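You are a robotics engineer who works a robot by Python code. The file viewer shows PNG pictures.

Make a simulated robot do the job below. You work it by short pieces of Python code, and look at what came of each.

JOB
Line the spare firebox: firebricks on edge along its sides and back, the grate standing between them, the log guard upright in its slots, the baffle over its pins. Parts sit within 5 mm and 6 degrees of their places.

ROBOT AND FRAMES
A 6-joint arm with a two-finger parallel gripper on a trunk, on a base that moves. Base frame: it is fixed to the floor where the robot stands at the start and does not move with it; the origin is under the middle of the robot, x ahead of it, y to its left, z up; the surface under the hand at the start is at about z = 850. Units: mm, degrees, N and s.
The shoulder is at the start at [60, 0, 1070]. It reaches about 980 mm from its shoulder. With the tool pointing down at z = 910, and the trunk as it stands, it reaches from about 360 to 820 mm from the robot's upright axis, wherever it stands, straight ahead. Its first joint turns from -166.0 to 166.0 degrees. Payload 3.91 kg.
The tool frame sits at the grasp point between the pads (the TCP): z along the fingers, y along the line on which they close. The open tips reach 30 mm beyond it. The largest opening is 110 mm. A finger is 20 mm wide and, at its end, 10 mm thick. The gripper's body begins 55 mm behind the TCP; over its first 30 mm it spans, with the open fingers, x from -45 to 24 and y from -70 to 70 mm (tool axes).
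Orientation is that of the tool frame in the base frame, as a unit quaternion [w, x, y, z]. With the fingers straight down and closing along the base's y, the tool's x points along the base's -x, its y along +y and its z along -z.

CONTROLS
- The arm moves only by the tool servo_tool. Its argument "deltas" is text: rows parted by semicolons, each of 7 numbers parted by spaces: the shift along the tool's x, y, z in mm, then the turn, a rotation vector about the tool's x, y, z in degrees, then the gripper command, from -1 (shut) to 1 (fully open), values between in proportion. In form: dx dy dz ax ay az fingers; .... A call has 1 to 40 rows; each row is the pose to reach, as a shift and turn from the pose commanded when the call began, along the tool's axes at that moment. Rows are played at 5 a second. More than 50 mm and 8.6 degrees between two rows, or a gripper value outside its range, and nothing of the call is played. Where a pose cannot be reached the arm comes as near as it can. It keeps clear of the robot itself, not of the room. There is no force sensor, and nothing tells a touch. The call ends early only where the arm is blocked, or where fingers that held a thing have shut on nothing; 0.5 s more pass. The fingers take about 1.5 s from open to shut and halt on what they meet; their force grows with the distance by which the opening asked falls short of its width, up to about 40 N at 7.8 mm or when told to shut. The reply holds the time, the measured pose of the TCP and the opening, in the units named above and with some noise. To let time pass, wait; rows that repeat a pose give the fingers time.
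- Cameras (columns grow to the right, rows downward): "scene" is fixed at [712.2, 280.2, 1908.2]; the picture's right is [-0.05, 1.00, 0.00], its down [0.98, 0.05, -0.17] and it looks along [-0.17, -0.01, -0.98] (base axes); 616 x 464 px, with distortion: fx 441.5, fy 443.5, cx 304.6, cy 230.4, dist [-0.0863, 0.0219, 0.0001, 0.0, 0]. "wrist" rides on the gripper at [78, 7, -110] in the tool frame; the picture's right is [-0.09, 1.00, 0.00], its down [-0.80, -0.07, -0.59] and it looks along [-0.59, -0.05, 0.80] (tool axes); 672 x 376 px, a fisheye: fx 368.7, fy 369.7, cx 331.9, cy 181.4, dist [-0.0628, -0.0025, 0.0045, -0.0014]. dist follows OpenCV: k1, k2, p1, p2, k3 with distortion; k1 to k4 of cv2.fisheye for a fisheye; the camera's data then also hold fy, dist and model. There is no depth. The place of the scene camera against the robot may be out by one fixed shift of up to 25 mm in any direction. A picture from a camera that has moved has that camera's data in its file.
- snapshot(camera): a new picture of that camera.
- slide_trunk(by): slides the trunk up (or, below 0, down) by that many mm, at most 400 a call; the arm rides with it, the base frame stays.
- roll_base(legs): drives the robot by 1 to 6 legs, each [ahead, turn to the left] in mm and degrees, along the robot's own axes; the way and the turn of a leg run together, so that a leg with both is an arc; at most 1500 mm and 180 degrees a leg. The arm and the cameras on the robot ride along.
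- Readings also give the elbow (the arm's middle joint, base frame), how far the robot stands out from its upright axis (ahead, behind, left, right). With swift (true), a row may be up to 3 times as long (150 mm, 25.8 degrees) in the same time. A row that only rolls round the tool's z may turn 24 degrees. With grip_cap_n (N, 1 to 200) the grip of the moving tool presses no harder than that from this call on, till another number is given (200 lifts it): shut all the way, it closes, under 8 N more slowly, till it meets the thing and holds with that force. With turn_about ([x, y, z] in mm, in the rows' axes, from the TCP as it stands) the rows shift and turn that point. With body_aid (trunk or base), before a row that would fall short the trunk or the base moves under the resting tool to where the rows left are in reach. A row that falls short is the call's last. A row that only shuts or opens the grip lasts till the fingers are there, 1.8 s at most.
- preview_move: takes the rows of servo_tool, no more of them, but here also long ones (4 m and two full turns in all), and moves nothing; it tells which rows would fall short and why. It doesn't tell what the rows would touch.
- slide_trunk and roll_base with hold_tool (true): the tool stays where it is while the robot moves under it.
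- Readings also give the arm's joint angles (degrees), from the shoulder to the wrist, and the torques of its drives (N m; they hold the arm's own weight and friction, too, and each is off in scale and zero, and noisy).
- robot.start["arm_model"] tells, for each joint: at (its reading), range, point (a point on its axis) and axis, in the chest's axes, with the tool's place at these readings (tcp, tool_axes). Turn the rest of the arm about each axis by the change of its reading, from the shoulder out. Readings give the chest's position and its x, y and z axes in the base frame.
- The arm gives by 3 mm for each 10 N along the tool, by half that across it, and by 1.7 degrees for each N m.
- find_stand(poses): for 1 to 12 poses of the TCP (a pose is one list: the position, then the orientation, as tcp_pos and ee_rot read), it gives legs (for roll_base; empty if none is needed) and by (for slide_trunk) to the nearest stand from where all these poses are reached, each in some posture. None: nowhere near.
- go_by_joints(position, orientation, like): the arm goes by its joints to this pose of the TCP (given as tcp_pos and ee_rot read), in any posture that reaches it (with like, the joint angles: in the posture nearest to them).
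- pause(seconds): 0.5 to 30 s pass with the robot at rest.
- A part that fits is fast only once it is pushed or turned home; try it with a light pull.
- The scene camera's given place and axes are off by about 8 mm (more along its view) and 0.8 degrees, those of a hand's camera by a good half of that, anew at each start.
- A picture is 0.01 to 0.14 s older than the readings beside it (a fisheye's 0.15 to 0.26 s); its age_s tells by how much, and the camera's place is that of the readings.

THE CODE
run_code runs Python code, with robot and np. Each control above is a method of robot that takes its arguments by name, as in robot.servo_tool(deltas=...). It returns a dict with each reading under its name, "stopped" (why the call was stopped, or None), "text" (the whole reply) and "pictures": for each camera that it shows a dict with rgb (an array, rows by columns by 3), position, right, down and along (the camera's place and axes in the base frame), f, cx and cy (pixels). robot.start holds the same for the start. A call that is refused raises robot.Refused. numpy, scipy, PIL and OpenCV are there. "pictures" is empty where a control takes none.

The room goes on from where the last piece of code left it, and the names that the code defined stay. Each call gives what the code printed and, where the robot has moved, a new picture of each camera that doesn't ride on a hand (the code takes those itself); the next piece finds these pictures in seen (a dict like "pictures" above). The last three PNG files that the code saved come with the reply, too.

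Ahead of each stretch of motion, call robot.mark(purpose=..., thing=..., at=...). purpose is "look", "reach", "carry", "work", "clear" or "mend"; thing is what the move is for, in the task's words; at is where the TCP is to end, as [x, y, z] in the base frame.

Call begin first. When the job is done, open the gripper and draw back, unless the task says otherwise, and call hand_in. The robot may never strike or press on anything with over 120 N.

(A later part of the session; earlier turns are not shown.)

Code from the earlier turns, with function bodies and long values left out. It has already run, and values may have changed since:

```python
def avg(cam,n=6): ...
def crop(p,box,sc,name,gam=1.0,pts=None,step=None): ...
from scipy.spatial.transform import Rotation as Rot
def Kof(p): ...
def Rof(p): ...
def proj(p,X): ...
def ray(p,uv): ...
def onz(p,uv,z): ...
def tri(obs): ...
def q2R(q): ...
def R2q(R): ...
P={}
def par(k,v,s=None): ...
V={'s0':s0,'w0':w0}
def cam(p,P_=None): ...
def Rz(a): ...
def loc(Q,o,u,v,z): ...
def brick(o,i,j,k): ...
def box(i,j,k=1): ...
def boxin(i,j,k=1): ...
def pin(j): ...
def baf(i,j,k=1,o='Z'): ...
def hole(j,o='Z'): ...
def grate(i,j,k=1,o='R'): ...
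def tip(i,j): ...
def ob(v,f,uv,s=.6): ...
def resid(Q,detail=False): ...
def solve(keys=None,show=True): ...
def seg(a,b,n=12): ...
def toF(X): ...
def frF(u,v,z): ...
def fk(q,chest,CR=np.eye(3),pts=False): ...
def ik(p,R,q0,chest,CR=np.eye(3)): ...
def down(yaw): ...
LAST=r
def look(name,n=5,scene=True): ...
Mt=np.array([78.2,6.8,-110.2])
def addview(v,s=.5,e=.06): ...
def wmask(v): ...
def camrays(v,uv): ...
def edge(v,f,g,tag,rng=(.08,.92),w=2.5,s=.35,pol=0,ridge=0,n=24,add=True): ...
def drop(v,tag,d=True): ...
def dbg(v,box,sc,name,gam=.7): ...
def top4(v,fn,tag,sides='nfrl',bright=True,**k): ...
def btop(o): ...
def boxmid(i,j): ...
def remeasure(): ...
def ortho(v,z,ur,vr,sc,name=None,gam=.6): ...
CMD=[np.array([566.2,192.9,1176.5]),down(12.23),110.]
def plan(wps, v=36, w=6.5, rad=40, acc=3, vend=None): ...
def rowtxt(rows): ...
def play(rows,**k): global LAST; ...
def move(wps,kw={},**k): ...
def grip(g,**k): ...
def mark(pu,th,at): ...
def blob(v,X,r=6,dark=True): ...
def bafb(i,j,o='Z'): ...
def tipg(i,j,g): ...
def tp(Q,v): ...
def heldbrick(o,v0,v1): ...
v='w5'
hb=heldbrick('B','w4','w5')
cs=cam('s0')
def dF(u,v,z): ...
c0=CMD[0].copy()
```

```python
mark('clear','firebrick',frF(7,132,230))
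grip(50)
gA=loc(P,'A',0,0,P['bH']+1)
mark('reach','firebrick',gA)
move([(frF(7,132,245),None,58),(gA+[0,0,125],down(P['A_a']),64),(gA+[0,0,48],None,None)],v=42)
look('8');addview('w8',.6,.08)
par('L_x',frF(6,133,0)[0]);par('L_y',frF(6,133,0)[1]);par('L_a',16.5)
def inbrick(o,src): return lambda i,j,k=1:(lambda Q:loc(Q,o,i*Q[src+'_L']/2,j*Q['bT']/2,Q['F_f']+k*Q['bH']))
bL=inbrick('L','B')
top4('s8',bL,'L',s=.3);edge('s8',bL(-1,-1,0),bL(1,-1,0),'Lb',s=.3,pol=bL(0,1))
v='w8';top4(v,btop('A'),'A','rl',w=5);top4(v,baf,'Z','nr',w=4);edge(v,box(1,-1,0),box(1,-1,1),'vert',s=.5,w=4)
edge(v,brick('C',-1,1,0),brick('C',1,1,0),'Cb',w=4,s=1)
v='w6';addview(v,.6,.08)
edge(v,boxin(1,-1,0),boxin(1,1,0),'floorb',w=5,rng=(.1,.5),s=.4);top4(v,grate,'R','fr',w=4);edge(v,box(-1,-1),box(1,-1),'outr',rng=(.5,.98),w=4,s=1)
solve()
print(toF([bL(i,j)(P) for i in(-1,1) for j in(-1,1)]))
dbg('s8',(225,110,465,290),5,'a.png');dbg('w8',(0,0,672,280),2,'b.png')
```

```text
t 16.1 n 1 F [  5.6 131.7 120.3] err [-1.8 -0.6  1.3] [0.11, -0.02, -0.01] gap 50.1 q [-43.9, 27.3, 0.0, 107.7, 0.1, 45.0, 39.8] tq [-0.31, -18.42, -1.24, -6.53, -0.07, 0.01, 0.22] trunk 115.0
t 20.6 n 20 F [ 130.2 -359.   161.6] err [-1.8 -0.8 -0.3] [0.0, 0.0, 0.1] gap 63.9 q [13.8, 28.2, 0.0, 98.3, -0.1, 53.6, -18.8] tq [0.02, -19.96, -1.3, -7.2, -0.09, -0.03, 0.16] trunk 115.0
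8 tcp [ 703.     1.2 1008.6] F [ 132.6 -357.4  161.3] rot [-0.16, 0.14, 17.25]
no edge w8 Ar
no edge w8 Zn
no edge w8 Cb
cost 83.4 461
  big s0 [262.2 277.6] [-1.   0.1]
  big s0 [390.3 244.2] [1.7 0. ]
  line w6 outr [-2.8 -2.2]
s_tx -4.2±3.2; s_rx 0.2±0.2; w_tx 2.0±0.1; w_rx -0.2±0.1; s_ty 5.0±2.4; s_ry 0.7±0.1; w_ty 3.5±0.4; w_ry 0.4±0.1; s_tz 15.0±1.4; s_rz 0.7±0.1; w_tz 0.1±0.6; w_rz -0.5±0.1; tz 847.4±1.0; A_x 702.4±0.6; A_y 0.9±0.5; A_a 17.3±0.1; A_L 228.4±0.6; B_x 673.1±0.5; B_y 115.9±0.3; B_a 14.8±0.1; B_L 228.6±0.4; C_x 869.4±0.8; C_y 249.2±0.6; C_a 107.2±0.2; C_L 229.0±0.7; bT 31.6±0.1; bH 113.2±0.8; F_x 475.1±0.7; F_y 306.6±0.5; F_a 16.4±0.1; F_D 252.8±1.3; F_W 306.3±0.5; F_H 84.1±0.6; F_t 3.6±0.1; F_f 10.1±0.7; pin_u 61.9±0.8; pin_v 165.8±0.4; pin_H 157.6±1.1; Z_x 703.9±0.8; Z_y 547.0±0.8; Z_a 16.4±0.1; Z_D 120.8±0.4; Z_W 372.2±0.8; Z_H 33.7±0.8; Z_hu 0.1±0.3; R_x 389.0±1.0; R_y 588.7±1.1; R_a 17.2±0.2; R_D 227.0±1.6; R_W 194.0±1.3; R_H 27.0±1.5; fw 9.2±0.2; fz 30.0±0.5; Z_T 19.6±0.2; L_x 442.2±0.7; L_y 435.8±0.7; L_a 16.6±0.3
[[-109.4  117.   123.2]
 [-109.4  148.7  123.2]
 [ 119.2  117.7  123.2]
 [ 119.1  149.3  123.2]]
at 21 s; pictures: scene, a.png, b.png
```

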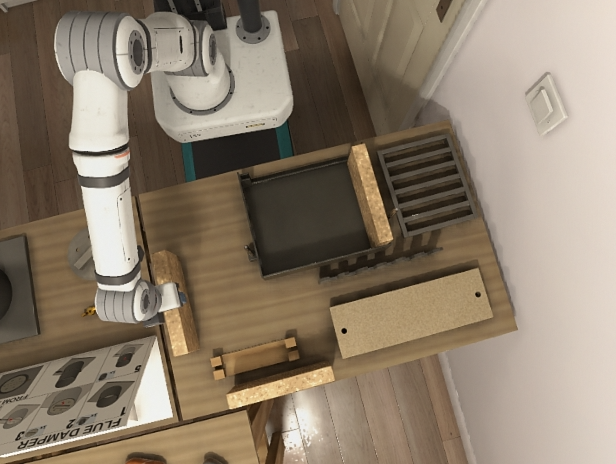

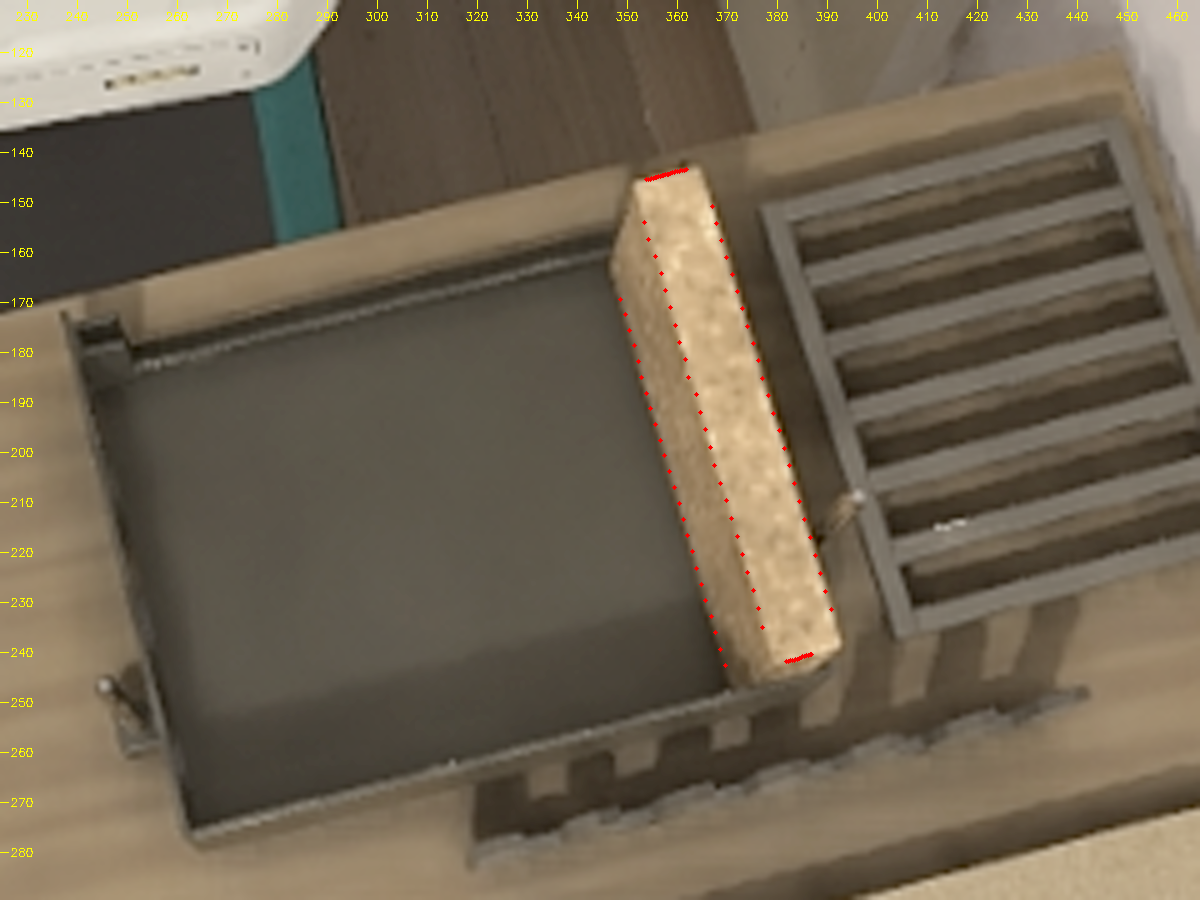

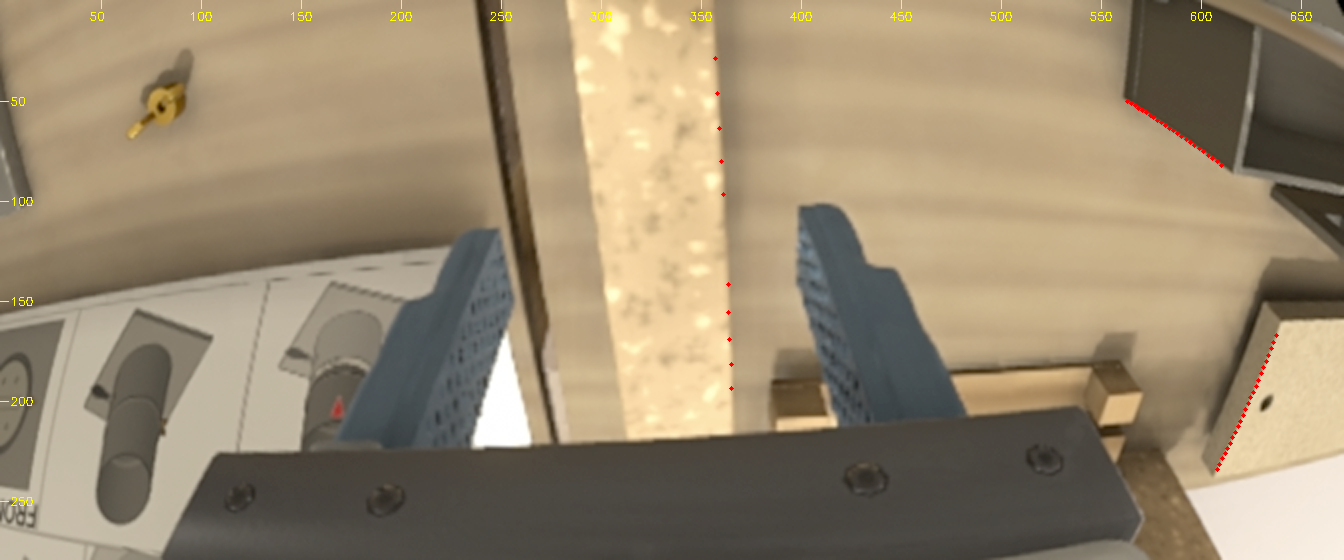

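```python
drop('w6','outr')
gA=loc(P,'A',0,0,P['bH']+1)
mark('reach','firebrick',gA)
move([(gA,down(P['A_a']-.1),50)],v=25)
grip(0)
look('9');addview('w9',.6,.08)
mark('carry','firebrick',frF(6,-133,124))
move([(gA+[0,0,190],None,None),(frF(6,-122,304),down(P['F_a']-.15),None),(frF(6,-128,222),None,None)],v=32,rad=[45,25])
look('10');addview('w10',.6,.08)
hb=heldbrick('A','w9','w10')
v='w9';top4(v,btop('A'),'A','rl',w=5,bright=False,rng=(.2,.55),add=False);top4(v,baf,'Z','r',w=4);edge(v,box(1,-1,0),box(1,-1,1),'vert',s=.5,w=4);edge(v,box(-1,-1,0),box(1,-1,0),'botr',s=.5,w=4,rng=(.85,.99))
v='w10'
top4(v,lambda i,j:hb(i,j,1),'hb','rl',bright=False,w=5,rng=(.2,.55))
edge(v,boxin(1,-1,1),boxin(1,1,1),'inb',pol=box(2,0),s=.4,rng=(.3,.8),w=4)
edge(v,boxin(1,-1,0),boxin(1,1,0),'floorb',w=5,rng=(.3,.8),s=.4)
top4(v,bL,'L','rl',rng=(.4,.95),w=4);edge(v,bL(-1,-1,0),bL(1,-1,0),'Lb',pol=bL(0,1),rng=(.4,.95),w=4);edge(v,bL(1,-1,0),bL(1,-1,1),'Lv',pol=bL(0,-1),rng=(.05,.6),w=4)
top4('s10',lambda i,j:hb(i,j,1),'hb','rl',rng=(.72,.97),s=.3);top4('s10',lambda i,j:hb(i,j,1),'hb','f',s=.3)
edge('s10',hb(1,-1,0),hb(1,1,0),'b2',rng=(.2,.8),s=.3,pol=hb(0,0,0))
solve(show=False)
print(toF([hb(i,j,0)(P) for i in(-1,1) for j in(-1,1)]), toF(tp(P,'w10')[0]),toF(CMD[0]),P['F_D']/2-P['F_t'],P['F_W']/2-P['F_t'])
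print(toF([bL(i,j)(P) for i in(-1,1) for j in(-1,1)]))
dbg('w10',(0,0,672,260),2,'a.png');dbg('s10',(200,140,320,300),6,'b.png')
```

```text
t 22.8 n 5 F [ 130.1 -357.6  115.5] err [-1.6 -0.1  1.3] [0.02, 0.11, 0.08] gap 50.9 q [13.6, 32.0, 0.0, 100.5, -0.2, 47.7, -18.6] tq [0.21, -19.64, -1.32, -7.34, -0.09, 0.09, 0.14] trunk 115.0
t 23.6 n 1 F [ 130.2 -357.9  115.1] err [-1.5 -0.4  0.9] [0.02, 0.11, 0.08] gap 31.7 q [13.6, 32.0, 0.0, 100.4, -0.2, 47.7, -18.7] tq [-0.53, -21.02, -1.25, -7.85, -0.17, -0.12, 0.22] trunk 115.0
9 tcp [703.2   1.3 962.3] F [ 132.6 -357.3  114.9] rot [-0.13, 0.36, 17.28]
t 28.7 n 20 F [   5.1 -127.9  223.4] err [-0.9  0.1  1.4] [-0.21, 0.15, 0.43] gap 31.7 q [-13.5, 5.2, 0.0, 121.2, -0.2, 53.8, 9.1] tq [-0.19, -17.85, -1.36, -12.74, -0.05, 0.07, 0.17] trunk 115.0
10 tcp [ 515.6  185.8 1070.9] F [   4.7 -127.4  223.5] rot [-0.24, 0.13, 16.72]
cost 84.9 501
  big s0 [262.2 277.6] [-1.1  0.1]
  big s0 [390.3 244.2] [1.7 0. ]
[[-109.1 -144.6  109. ]
 [-109.3 -113.   108.9]
 [ 119.3 -143.6  108.8]
 [ 119.1 -112.   108.6]] [[   6.  -127.7  222.6]] [[   6.4 -127.9  221.1]] 122.71436531458902 149.4779817111825
[[-109.5  117.1  122.1]
 [-109.6  148.8  122.1]
 [ 119.1  118.3  122.1]
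 [ 118.9  149.9  122.1]]
at 29 s; pictures: scene, a.png, b.png
```

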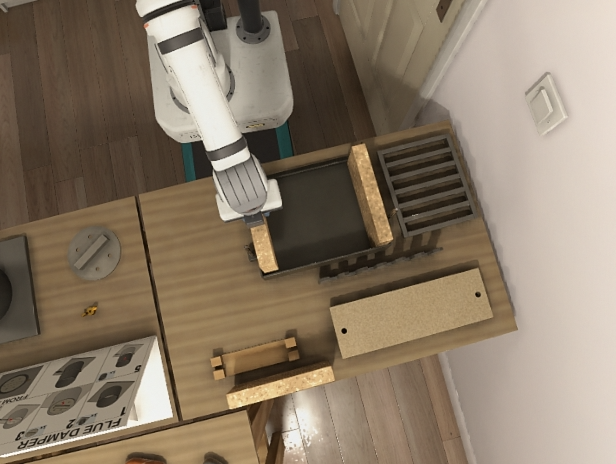

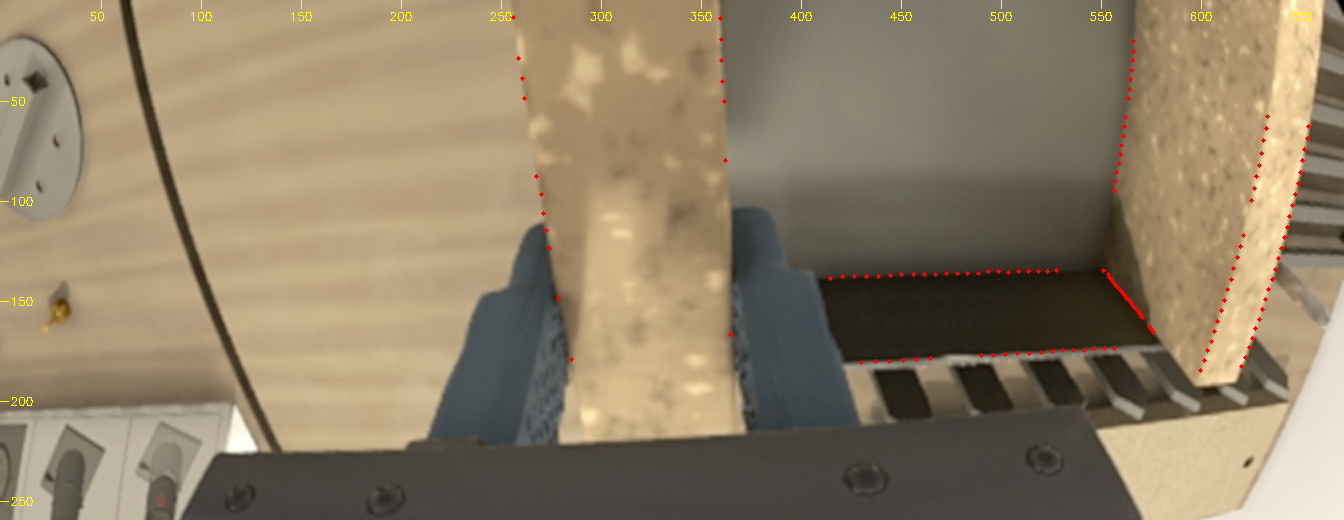

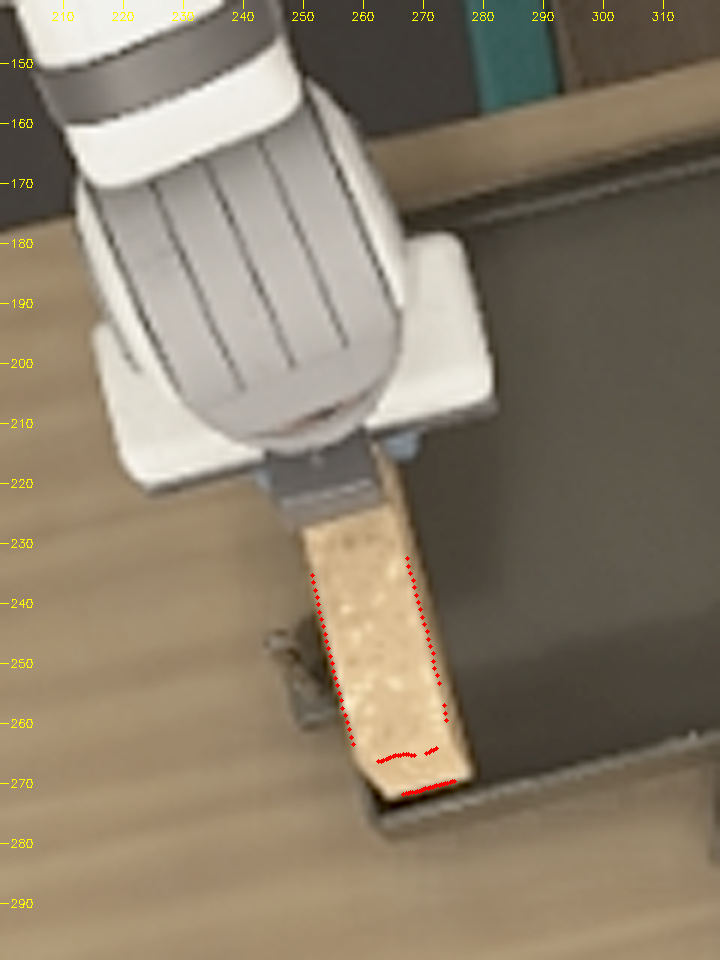

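```python
drop('s10','hbf')
c0=CMD[0].copy()
mark('carry','firebrick',c0+dF(1.2,-4.8,-102))
move([(c0+dF(1.1,-2.3,-16),Rz(-.25)@CMD[1],None),(c0+dF(1.2,-2.8,-57),None,None)],v=16,rad=8)
look('11')
crop(V['s11'],(200,140,320,300),6,'b.png',.7)
if abs(V['w11']['tcp'][2]-CMD[0][2])<2.8 and abs(LAST['joint torques'][5])<.4:
    move([(c0+dF(1.5,-4.8,-102),None,None)],v=16); look('12')
    crop(V['w12'],(0,0,672,376),2,'a.png',.7);crop(V['s12'],(200,140,320,300),6,'b.png',.7)
```

```text
t 30.3 n 7 F [   7.  -129.8  163.4] err [-0.6  0.9 -0.7] [-0.1, 0.13, 0.21] gap 31.7 q [-13.1, 10.5, 0.0, 125.3, -0.2, 44.4, 9.3] tq [-0.65, -18.92, -1.27, -11.67, -0.06, 0.19, 0.19] trunk 115.0
11 tcp [ 519.5  185.3 1012.4] F [   8.7 -128.8  164.1] rot [-0.27, 0.22, 16.18]
t 31.7 n 6 F [   8.1 -132.2  122.8] err [0.2 0.5 3.7] [0.0, 0.0, 0.21] gap 31.7 q [-12.7, 14.9, 0.0, 127.4, -0.2, 37.8, 8.9] tq [-0.47, -15.12, -1.35, -7.61, 0.16, 0.06, 0.09] trunk 115.0
12 tcp [519.3 180.6 971. ] F [   7.2 -133.3  122.7] rot [-0.27, 0.18, 16.15]
at 32 s; pictures: scene, a.png, b.png
```

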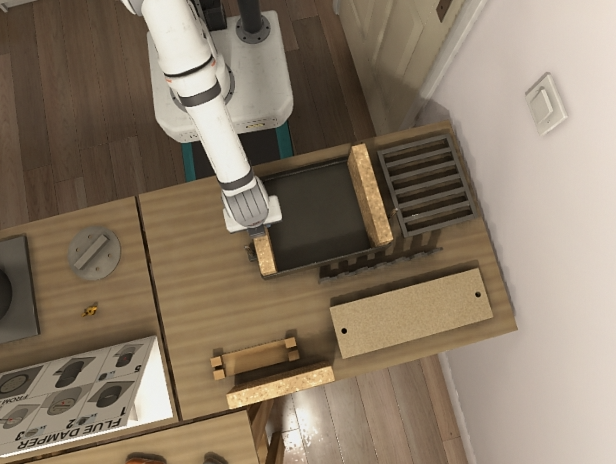

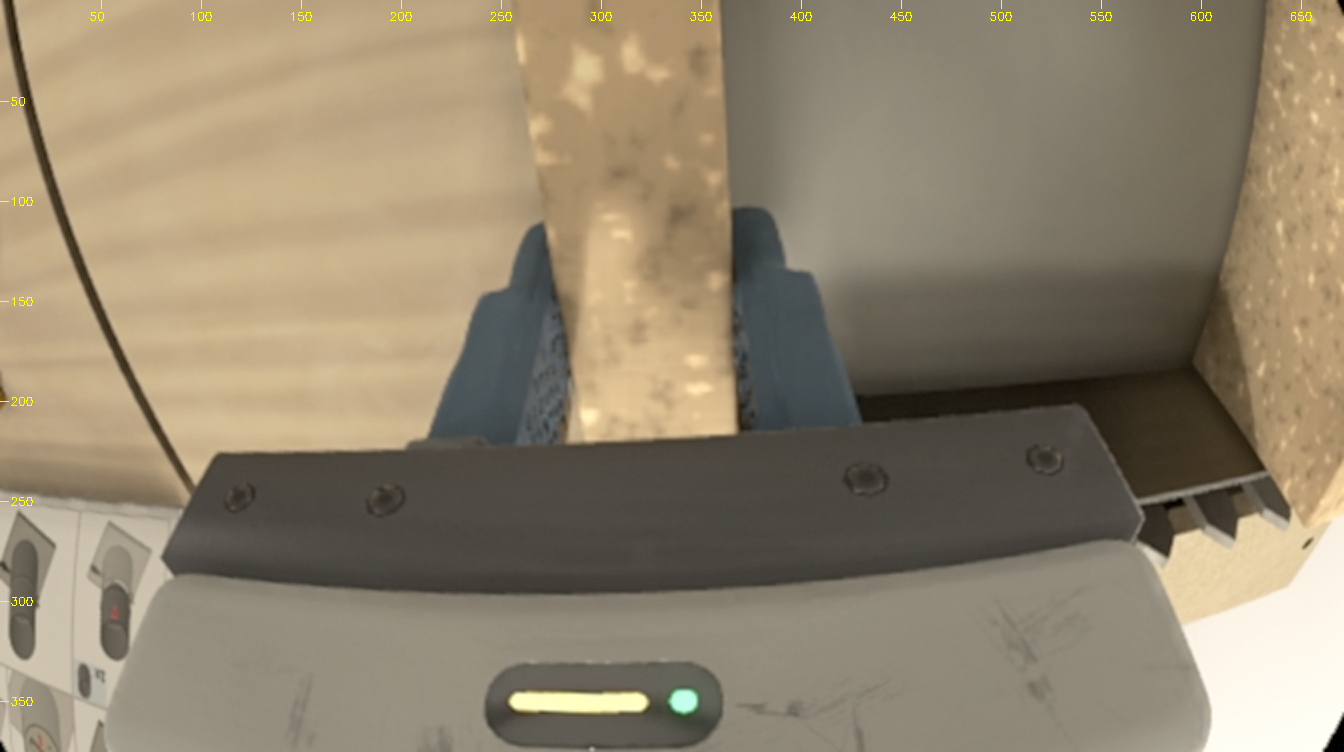

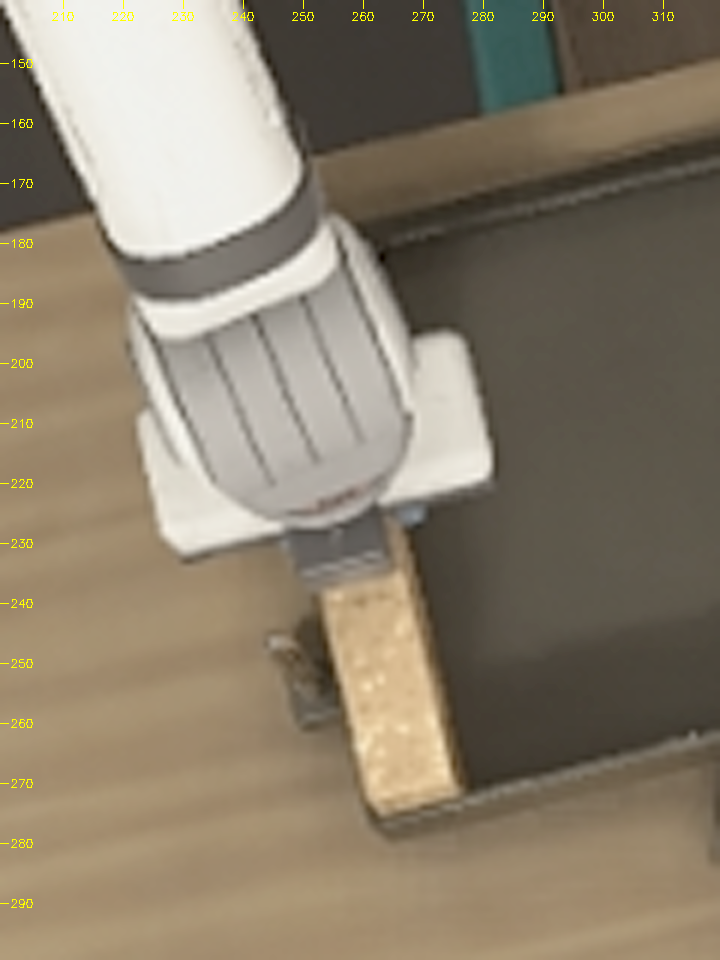

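```python
gC=loc(P,'C',0,0,P['bH']+1)
wp=[(frF(8,-133,235),None,58),(gC+dF(-25,0,110),down(P['C_a']),64),(gC+[0,0,52],None,None)]
pv=robot.preview_move(deltas=rowtxt(plan(wp+[(gC,None,None)],v=42)));print(pv['text'])
```

```text
every row is in reach
at 32 s; pictures: scene
```

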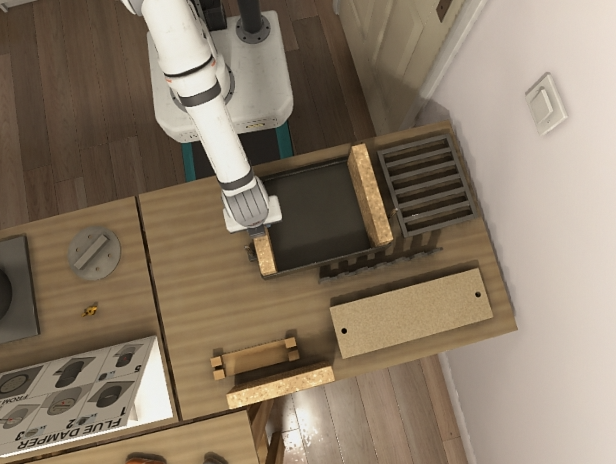

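```python
mark('clear','firebrick',frF(8,-133,235))
grip(50)
mark('reach','firebrick',gC)
move(wp,v=42,w=8,rad=[30,40])
look('13');addview('w13',.7,.1)
par('K_x',frF(7,-133,0)[0]);par('K_y',frF(7,-133,0)[1]);par('K_a',16.3)
bK=inbrick('K','A')
crop(V['w13'],(0,0,672,376),2,'a.png',.7,proj(cam('w13'),np.vstack([seg(brick('C',-1,j,1)(P),brick('C',1,j,1)(P)) for j in(-1,1)]+[f(1,j)(P) for f in(bK,bL) for j in(-1,1)]+[baf(i,-1,0)(P) for i in(-1,0,1)])))
```

```text
t 32.9 n 1 F [   7.3 -132.6  120.5] err [-0.5  0.1  1.4] [0.0, 0.0, 0.21] gap 49.8 q [-12.8, 15.3, 0.0, 127.6, -0.2, 37.3, 8.9] tq [-0.42, -13.76, -1.2, -5.81, -0.13, -0.02, 0.2] trunk 115.0
t 37.1 n 19 F [ 361.8 -164.2  165.1] err [-0.1  1.9 -0.3] [-0.07, 0.09, 0.01] gap 64.8 q [-6.2, 63.2, 0.0, 32.4, 0.0, 84.5, -89.0] tq [-0.66, -28.96, -1.27, -8.48, -0.07, -0.05, 0.23] trunk 115.0
13 tcp [ 869.7  249.3 1012.4] F [ 362.6 -166.5  164.1] rot [0.04, 0.05, 107.29]
at 37 s; pictures: scene, a.png
```

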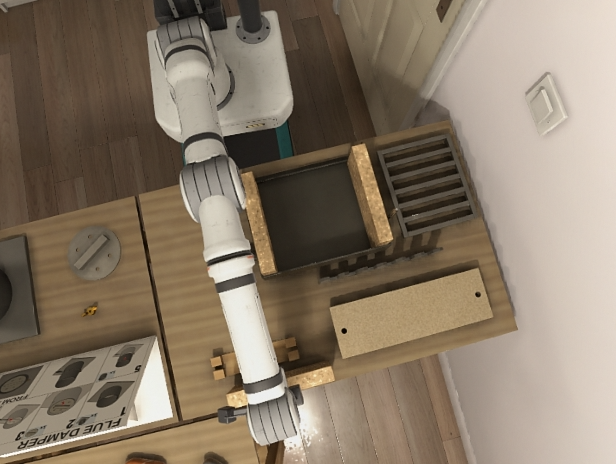

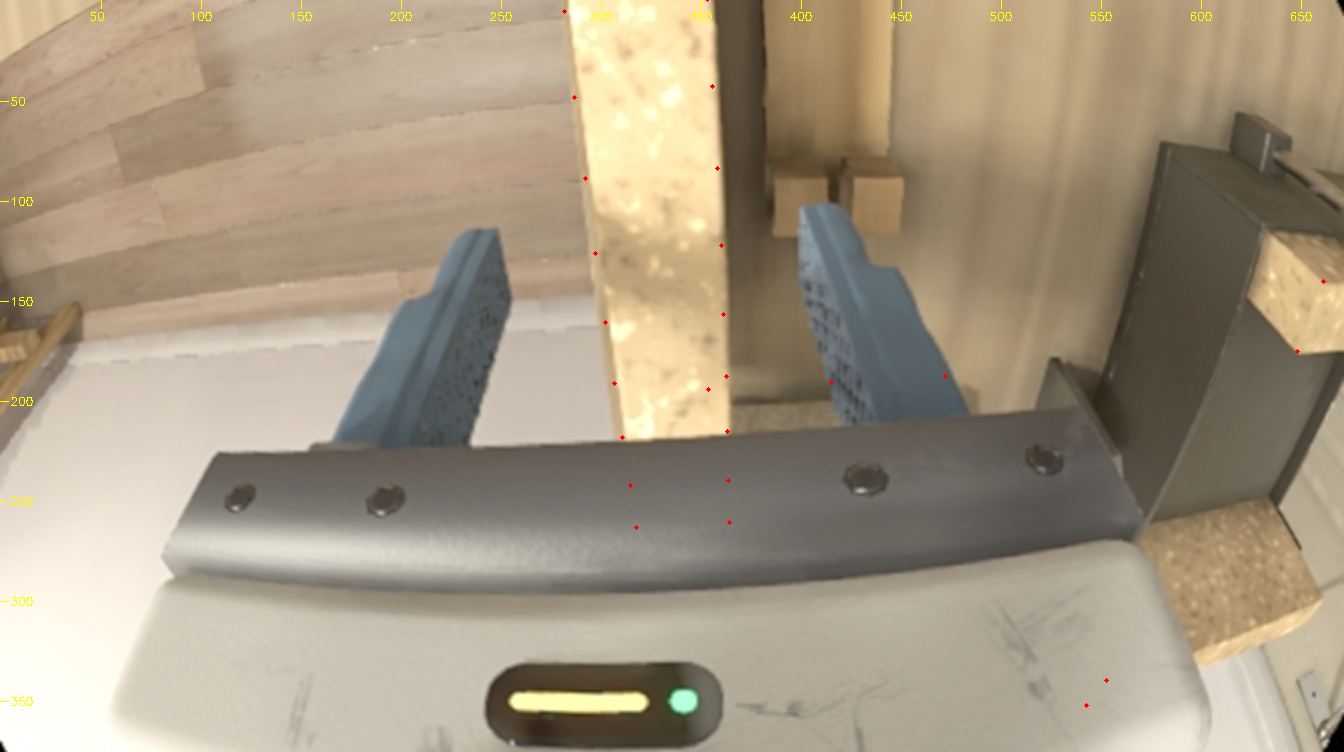

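```python
v='w13'
top4(v,btop('C'),'C','rl',w=5,bright=False)
edge(v,box(1,-1,0),box(1,-1,1),'vert',s=.7,w=4);edge(v,box(1,-1,0),box(1,1,0),'botb',s=.6,w=4,rng=(.03,.4))
edge(v,bK(1,1,0),bK(1,1,1),'Kv',rng=(.72,.97),w=4,s=.5);edge(v,bK(-1,1,1),bK(1,1,1),'Kl',rng=(.91,.99),w=4,s=.5)
top4('s13',bK,'K','nrl',s=.3);top4('s13',bL,'L','nrl',s=.3);edge('s13',bK(-1,1,0),bK(1,1,0),'Kb',s=.3,pol=bK(0,-1));edge('s13',bL(-1,-1,0),bL(1,-1,0),'Lb',s=.3,pol=bL(0,1))
solve(show=False)
for f in(bK,bL): print(toF([f(i,j)(P) for i in(-1,1) for j in(-1,1)]))
gC=loc(P,'C',0,0,P['bH']+1);print(toF(gC),P['C_a'],P['C_L'])
mark('reach','firebrick',gC)
move([(gC,down(P['C_a']),50)],v=25)
grip(0)
look('14');addview('w14',.7,.1)
mark('carry','firebrick',frF(105,0,124))
move([(gC+dF(-3,0,75),None,None),(frF(230,-60,265),None,None),(frF(103,0.5,285),down(P['F_a']+90),None),(frF(103,0.5,256),None,None)],v=30,rad=[30,60,14])
look('15');addview('w15',.6,.08)
hb=heldbrick('C','w14','w15')
crop(V['w15'],(0,0,672,376),2,'a.png',.7,proj(cam('w15'),[f(i,j)(P) for f in(bK,bL) for j in(-1,1) for i in(-1,0,1)]+[pin(1)(P)]))
crop(V['s15'],(225,130,445,300),5,'b.png',.7,proj(cam('s15'),[hb(i,j,k)(P) for k in(0,1) for j in(-1,1) for i in(-1,1)]))
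```

```text
cost 116.2 536
  big s0 [262.2 277.6] [-1.   0.1]
  big s0 [390.3 244.2] [1.8 0. ]
  line s13 Kl [-0.6 -1.7]
  line s13 Kb [2.  0.9]
[[-107.9 -145.6  122. ]
 [-107.2 -114.1  122. ]
 [ 120.1 -150.7  122. ]
 [ 120.8 -119.2  122. ]]
[[-109.4  117.1  122. ]
 [-109.5  148.7  122. ]
 [ 118.9  117.8  122. ]
 [ 118.8  149.4  122. ]]
[[ 361.4 -166.4  113.3]] 107.21073858299673 228.51004170491046
t 38.4 n 5 F [ 360.4 -164.1  113.9] err [-1.   2.3  0.5] [-0.14, 0.18, 0.04] gap 50.9 q [-6.3, 63.9, 0.0, 38.9, 0.0, 77.4, -88.9] tq [-0.5, -29.4, -1.26, -8.5, -0.08, -0.01, 0.19] trunk 115.0
t 39.1 n 1 F [ 360.  -164.   114.2] err [-1.4  2.4  0.8] [-0.16, 0.02, 0.04] gap 31.9 q [-6.3, 63.7, 0.0, 39.2, -0.1, 77.2, -88.8] tq [-0.26, -28.34, -1.35, -9.06, -0.02, -0.37, 0.13] trunk 115.0
14 tcp [867.8 250.7 962. ] F [ 361.4 -165.2  113.4] rot [-0.11, 0.06, 107.38]
t 43.0 n 17 F [102.    2.4 255.5] err [-1.   1.9 -0.5] [-0.02, 0.41, 0.34] gap 31.9 q [-25.8, 19.7, 0.0, 95.4, 0.1, 65.1, -68.9] tq [-0.56, -25.72, -1.22, -14.12, -0.12, -0.01, 0.23] trunk 115.0
15 tcp [ 572.3  337.2 1105.1] F [102.7   1.6 256.5] rot [0.19, 0.05, 106.76]
at 43 s; pictures: scene, a.png, b.png
```

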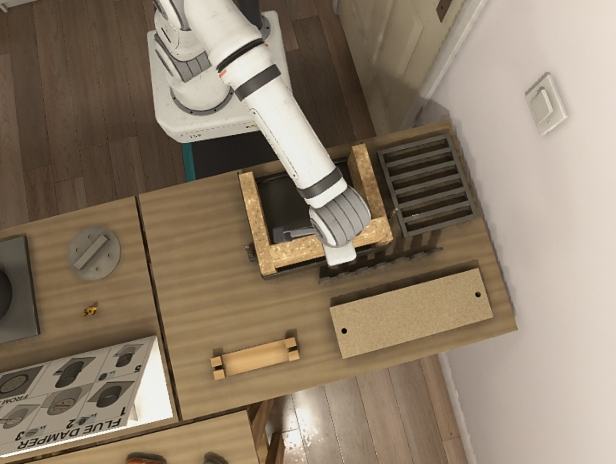

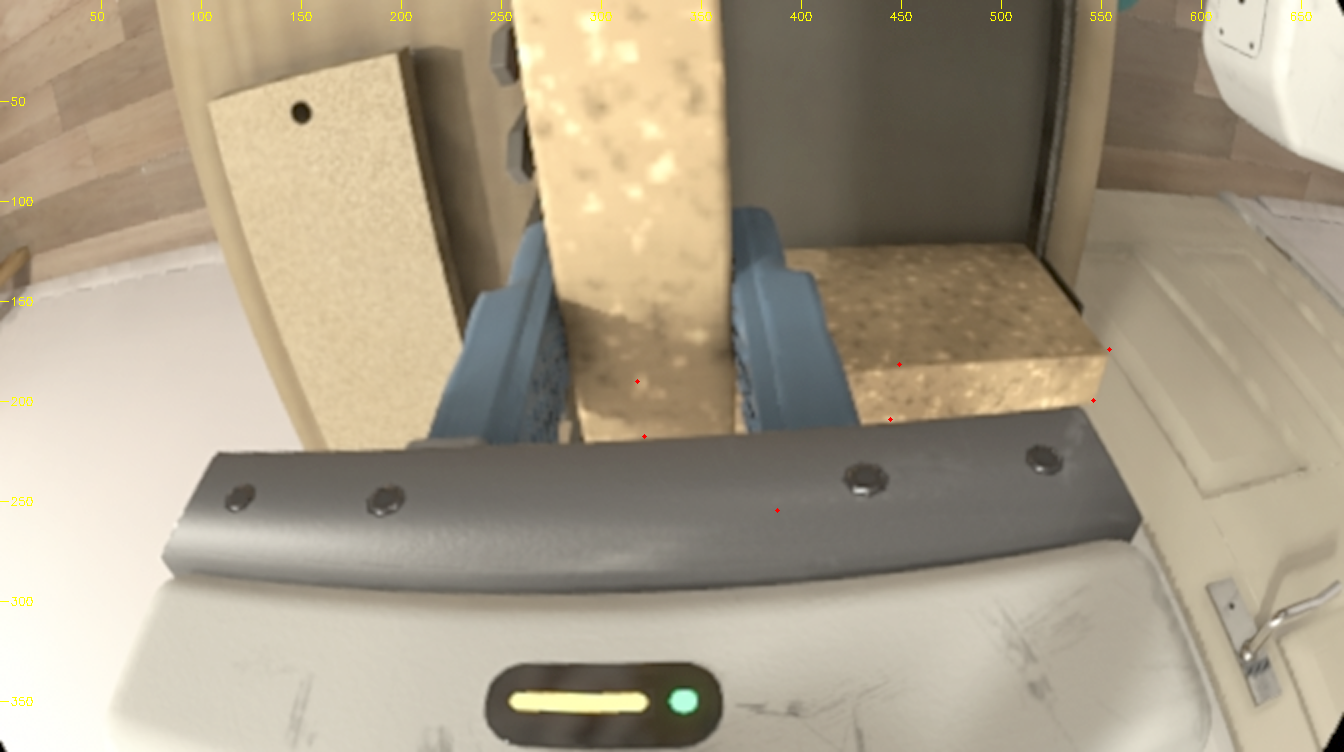

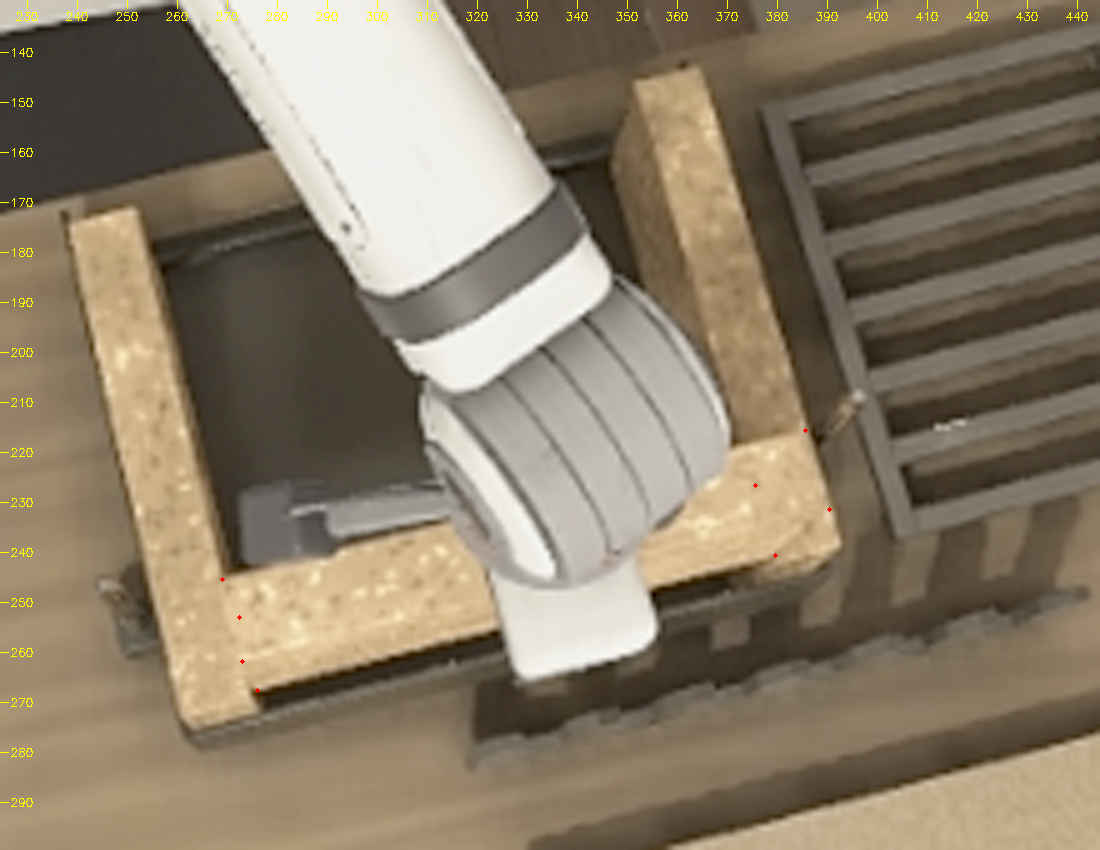

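```python
drop('s13','Kr');drop('s13','Kn')
P['K_a']=16.3
for it in range(2):
    top4('s15',bK,'K','nr',s=.3);top4('s15',bK,'K','l',s=.3,rng=(.05,.7));top4('s13',bK,'K','l',s=.3);edge('s13',bK(-1,1,0),bK(1,1,0),'Kb',s=.3,pol=bK(0,-1))
    v='w15';top4(v,bL,'L','r',rng=(.03,.6),w=4);edge(v,bL(-1,-1,0),bL(1,-1,0),'Lb',pol=bL(0,1),rng=(.03,.6),w=4);edge(v,bL(-1,-1,0),bL(-1,-1,1),'Lv',pol=bL(0,-1),rng=(.05,.6),w=4)
    top4(v,baf,'Z','nf',w=4,rng=(.03,.4));top4(v,baf,'Z','r',w=4);top4(v,bafb,'Zb','n',w=3,rng=(.03,.4),bright=False)
    top4(v,lambda i,j:hb(i,j,1),'hb','rl',w=5,rng=(.2,.45))
    top4('s15',lambda i,j:hb(i,j,1),'hb','l',rng=(.03,.35),s=.3);top4('s15',lambda i,j:hb(i,j,1),'hb','f',s=.5)
    edge('s15',hb(-1,-1,0),hb(1,-1,0),'b1',rng=(.05,.4),s=.3,pol=hb(0,1,0));edge('s15',hb(-1,-1,0),hb(1,-1,0),'b2',rng=(.8,.95),s=.3,pol=hb(0,1,0))
    if it==0: ob(v,hole(-1),blob(v,hole(-1)(P),9),.4)
    solve(show=it==1)
for f in(bK,bL): print(toF([f(i,j)(P) for i in(-1,1) for j in(-1,1)]))
print(toF([hb(i,j,0)(P) for i in(-1,1) for j in(-1,1)]), toF(tp(P,'w15')[0]),toF(CMD[0]),P['F_D']/2-P['F_t'],P['F_W']/2-P['F_t'])
dbg('s13',(225,130,445,300),5,'a.png');dbg('s15',(225,130,445,300),5,'b.png');dbg('w15',(380,0,600,220),5,'c.png',.5)
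```

```text
cost 127.6 578
  big tool [445.7 136.5] [-0.6  1.1]
  big s0 [262.2 277.6] [-1.   0.1]
  big s0 [390.3 244.2] [ 1.8 -0.1]
  line w5 hbl [-0.4 -0.9]
  line s13 Kl [-1.1 -1.9]
  line s13 Kb [1.6 0.9]
  line w15 hbl [-0.1  0.9]
cost 125.8 578
  big s0 [262.2 277.6] [-1.   0.1]
  big s0 [390.3 244.2] [ 1.8 -0.1]
  line w5 hbl [-0.4 -0.9]
  line s13 Kl [-1.  -1.9]
  line s13 Kb [1.6 0.9]
s_tx -1.9±2.2; s_rx 0.4±0.1; w_tx 2.1±0.1; w_rx -0.1±0.1; s_ty 3.1±1.7; s_ry 0.8±0.1; w_ty 3.8±0.4; w_ry 0.4±0.0; s_tz 13.9±1.2; s_rz 0.6±0.1; w_tz -0.3±0.6; w_rz -0.6±0.1; tz 848.5±0.8; A_x 701.5±0.4; A_y 1.6±0.4; A_a 17.5±0.1; A_L 227.9±0.5; B_x 672.1±0.4; B_y 116.5±0.3; B_a 15.0±0.1; B_L 228.2±0.4; C_x 867.7±0.5; C_y 249.9±0.5; C_a 107.2±0.1; C_L 228.5±0.6; bT 31.5±0.1; bH 112.6±0.4; F_x 473.8±0.7; F_y 306.5±0.4; F_a 16.5±0.1; F_D 252.6±1.2; F_W 306.3±0.5; F_H 83.9±0.3; F_t 3.6±0.1; F_f 9.6±0.4; pin_u 62.1±0.8; pin_v 165.8±0.4; pin_H 157.0±0.9; Z_x 701.8±0.6; Z_y 547.4±0.7; Z_a 16.5±0.1; Z_D 120.3±0.3; Z_W 372.0±0.7; Z_H 32.8±0.5; Z_hu 0.2±0.3; R_x 386.9±0.8; R_y 588.4±1.0; R_a 17.3±0.2; R_D 227.0±1.6; R_W 194.4±1.3; R_H 26.9±1.4; fw 9.2±0.2; fz 30.0±0.5; Z_T 19.6±0.2; L_x 440.5±0.5; L_y 435.8±0.5; L_a 16.5±0.2; K_x 517.8±0.6; K_y 180.8±0.4; K_a 15.7±0.3
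[[-107.8 -147.   122.2]
 [-107.3 -115.5  122.2]
 [ 120.1 -150.5  122.2]
 [ 120.6 -119.   122.2]]
[[-109.3  117.6  122.2]
 [-109.3  149.1  122.2]
 [ 118.9  117.6  122.2]
 [ 118.9  149.2  122.2]]
[[ 119.3 -114.   143.9]
 [  87.8 -114.1  144. ]
 [ 118.3  114.5  143.4]
 [  86.8  114.4  143.5]] [[103.3   0.6 257. ]] [[103.4   0.3 256.1]] 122.71437409663099 149.53155683267397
at 43 s; pictures: a.png, b.png, c.png
```

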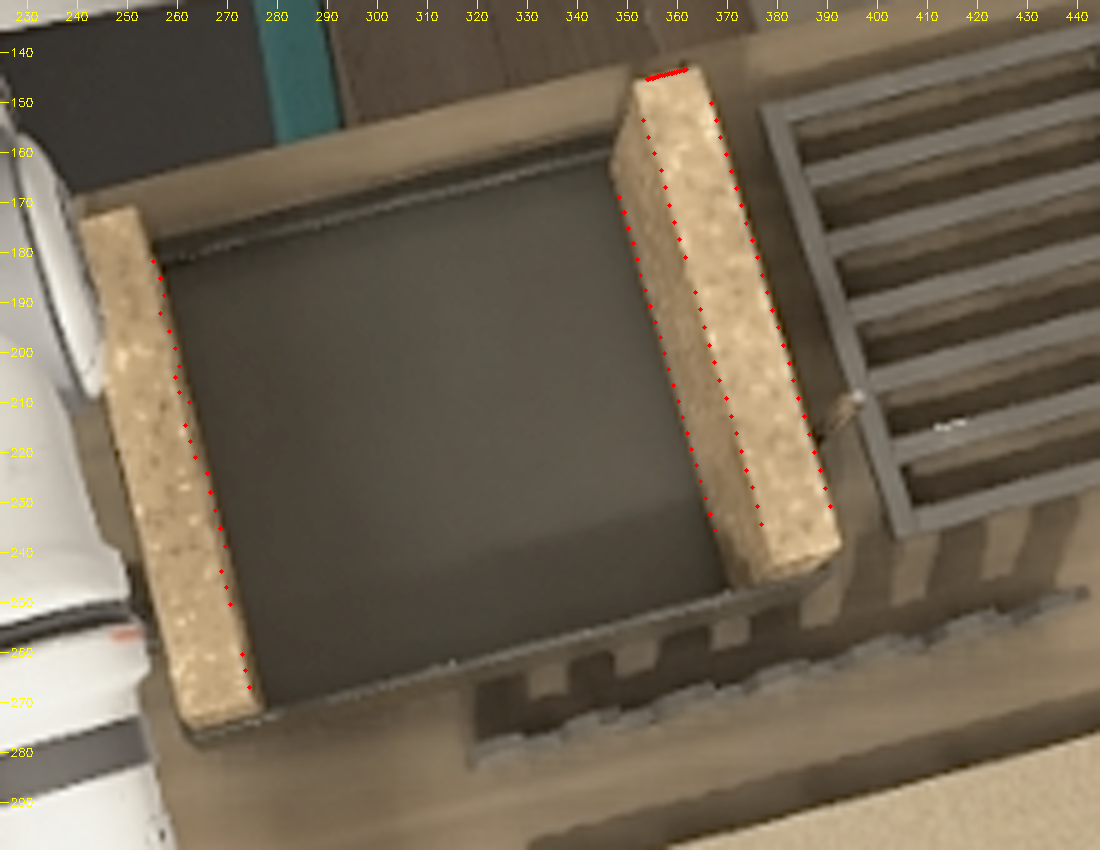

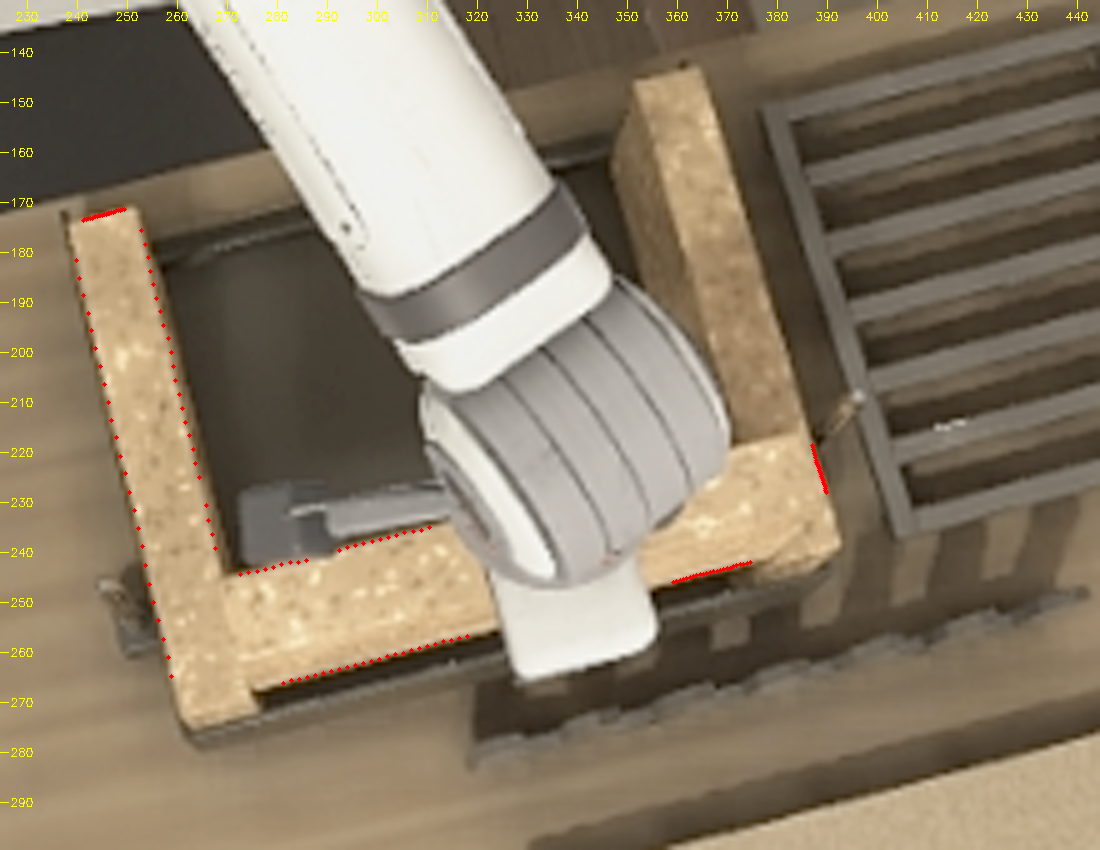

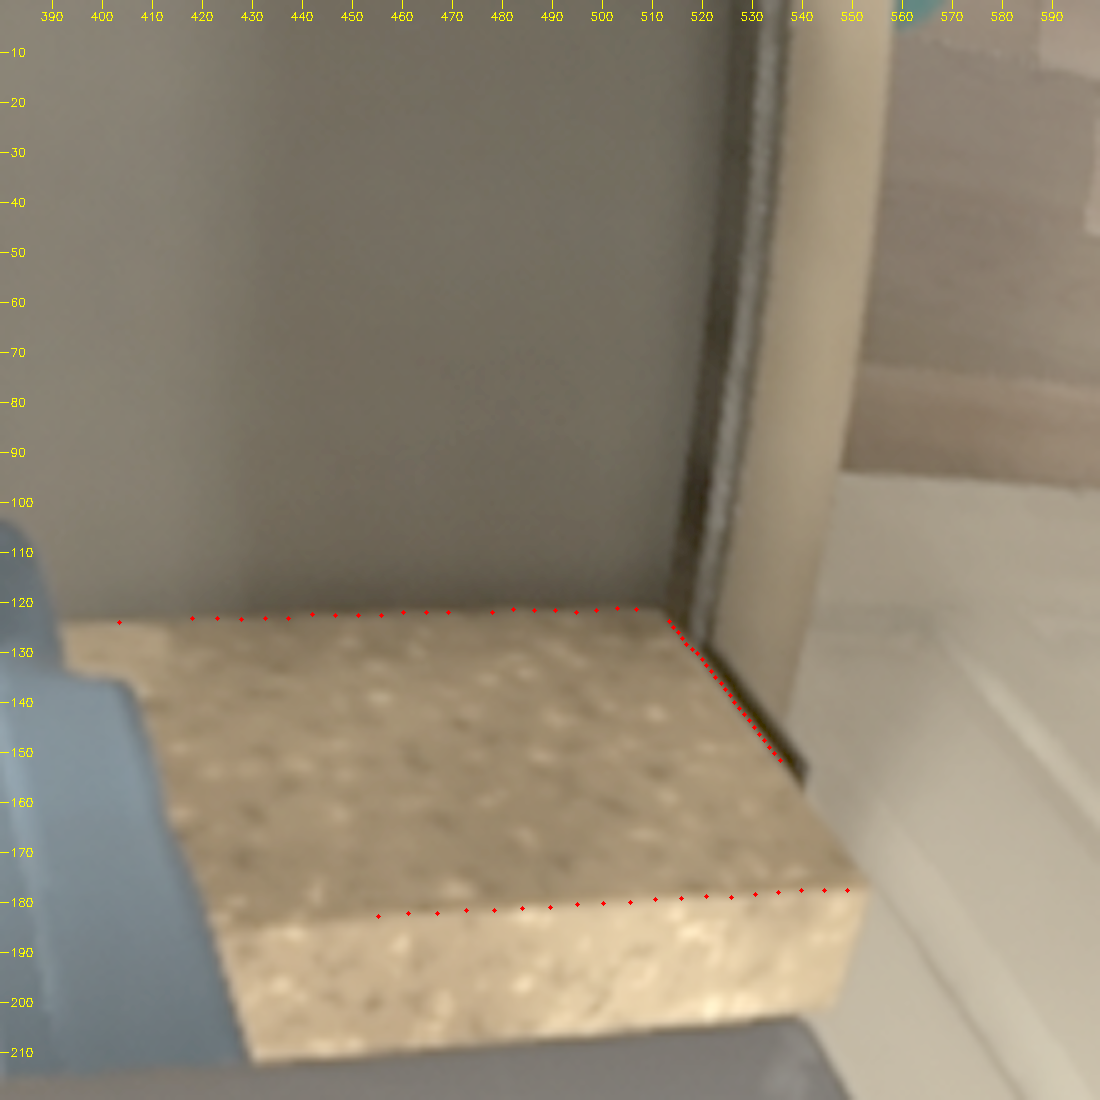

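```python
drop('s13','Kl');drop('s13','Kb');drop('s15','Kl')
c0=CMD[0].copy()
mark('carry','firebrick',c0+dF(2.8,-.6,-136.5))
move([(c0+dF(0,-.6,-14),Rz(-.25)@CMD[1],None),(c0+dF(0,-.6,-34),None,None)],v=16,rad=6)
e=np.array(LAST['tcp_pos'])-CMD[0]
if abs(e[2])<2.5 and abs(LAST['joint torques'][5])<.4 and abs(LAST['joint torques'][4])<.4:
    move([(c0+dF(.8,-.6,-72),None,None),(c0+dF(2.8,-.6,-120),None,None),(c0+dF(2.8,-.6,-136.5),None,None)],v=20)
look('16')
crop(V['w16'],(0,0,672,376),2,'a.png',.7);crop(V['s16'],(225,130,445,300),5,'b.png',.7)
```

```text
t 44.3 n 5 F [102.7   0.7 221.6] err [-0.7  1.  -0.5] [-0.11, 0.34, 0.02] gap 31.9 q [-25.7, 21.5, 0.0, 98.4, 0.2, 60.2, -68.5] tq [-0.18, -25.99, -1.25, -13.56, -0.14, 0.05, 0.16] trunk 115.0
t 46.1 n 8 F [105.1  -0.  123.2] err [-1.1  0.3  3.6] [0.09, 0.07, 0.02] gap 31.9 q [-25.6, 29.0, 0.0, 103.9, 0.1, 47.1, -68.6] tq [0.12, -22.53, -1.27, -9.11, -0.5, -0.04, 0.43] trunk 115.0
16 tcp [574.2 336.5 972.4] F [104.7   0.1 123.9] rot [-0.03, -0.12, 106.43]
at 46 s; pictures: scene, a.png, b.png
```

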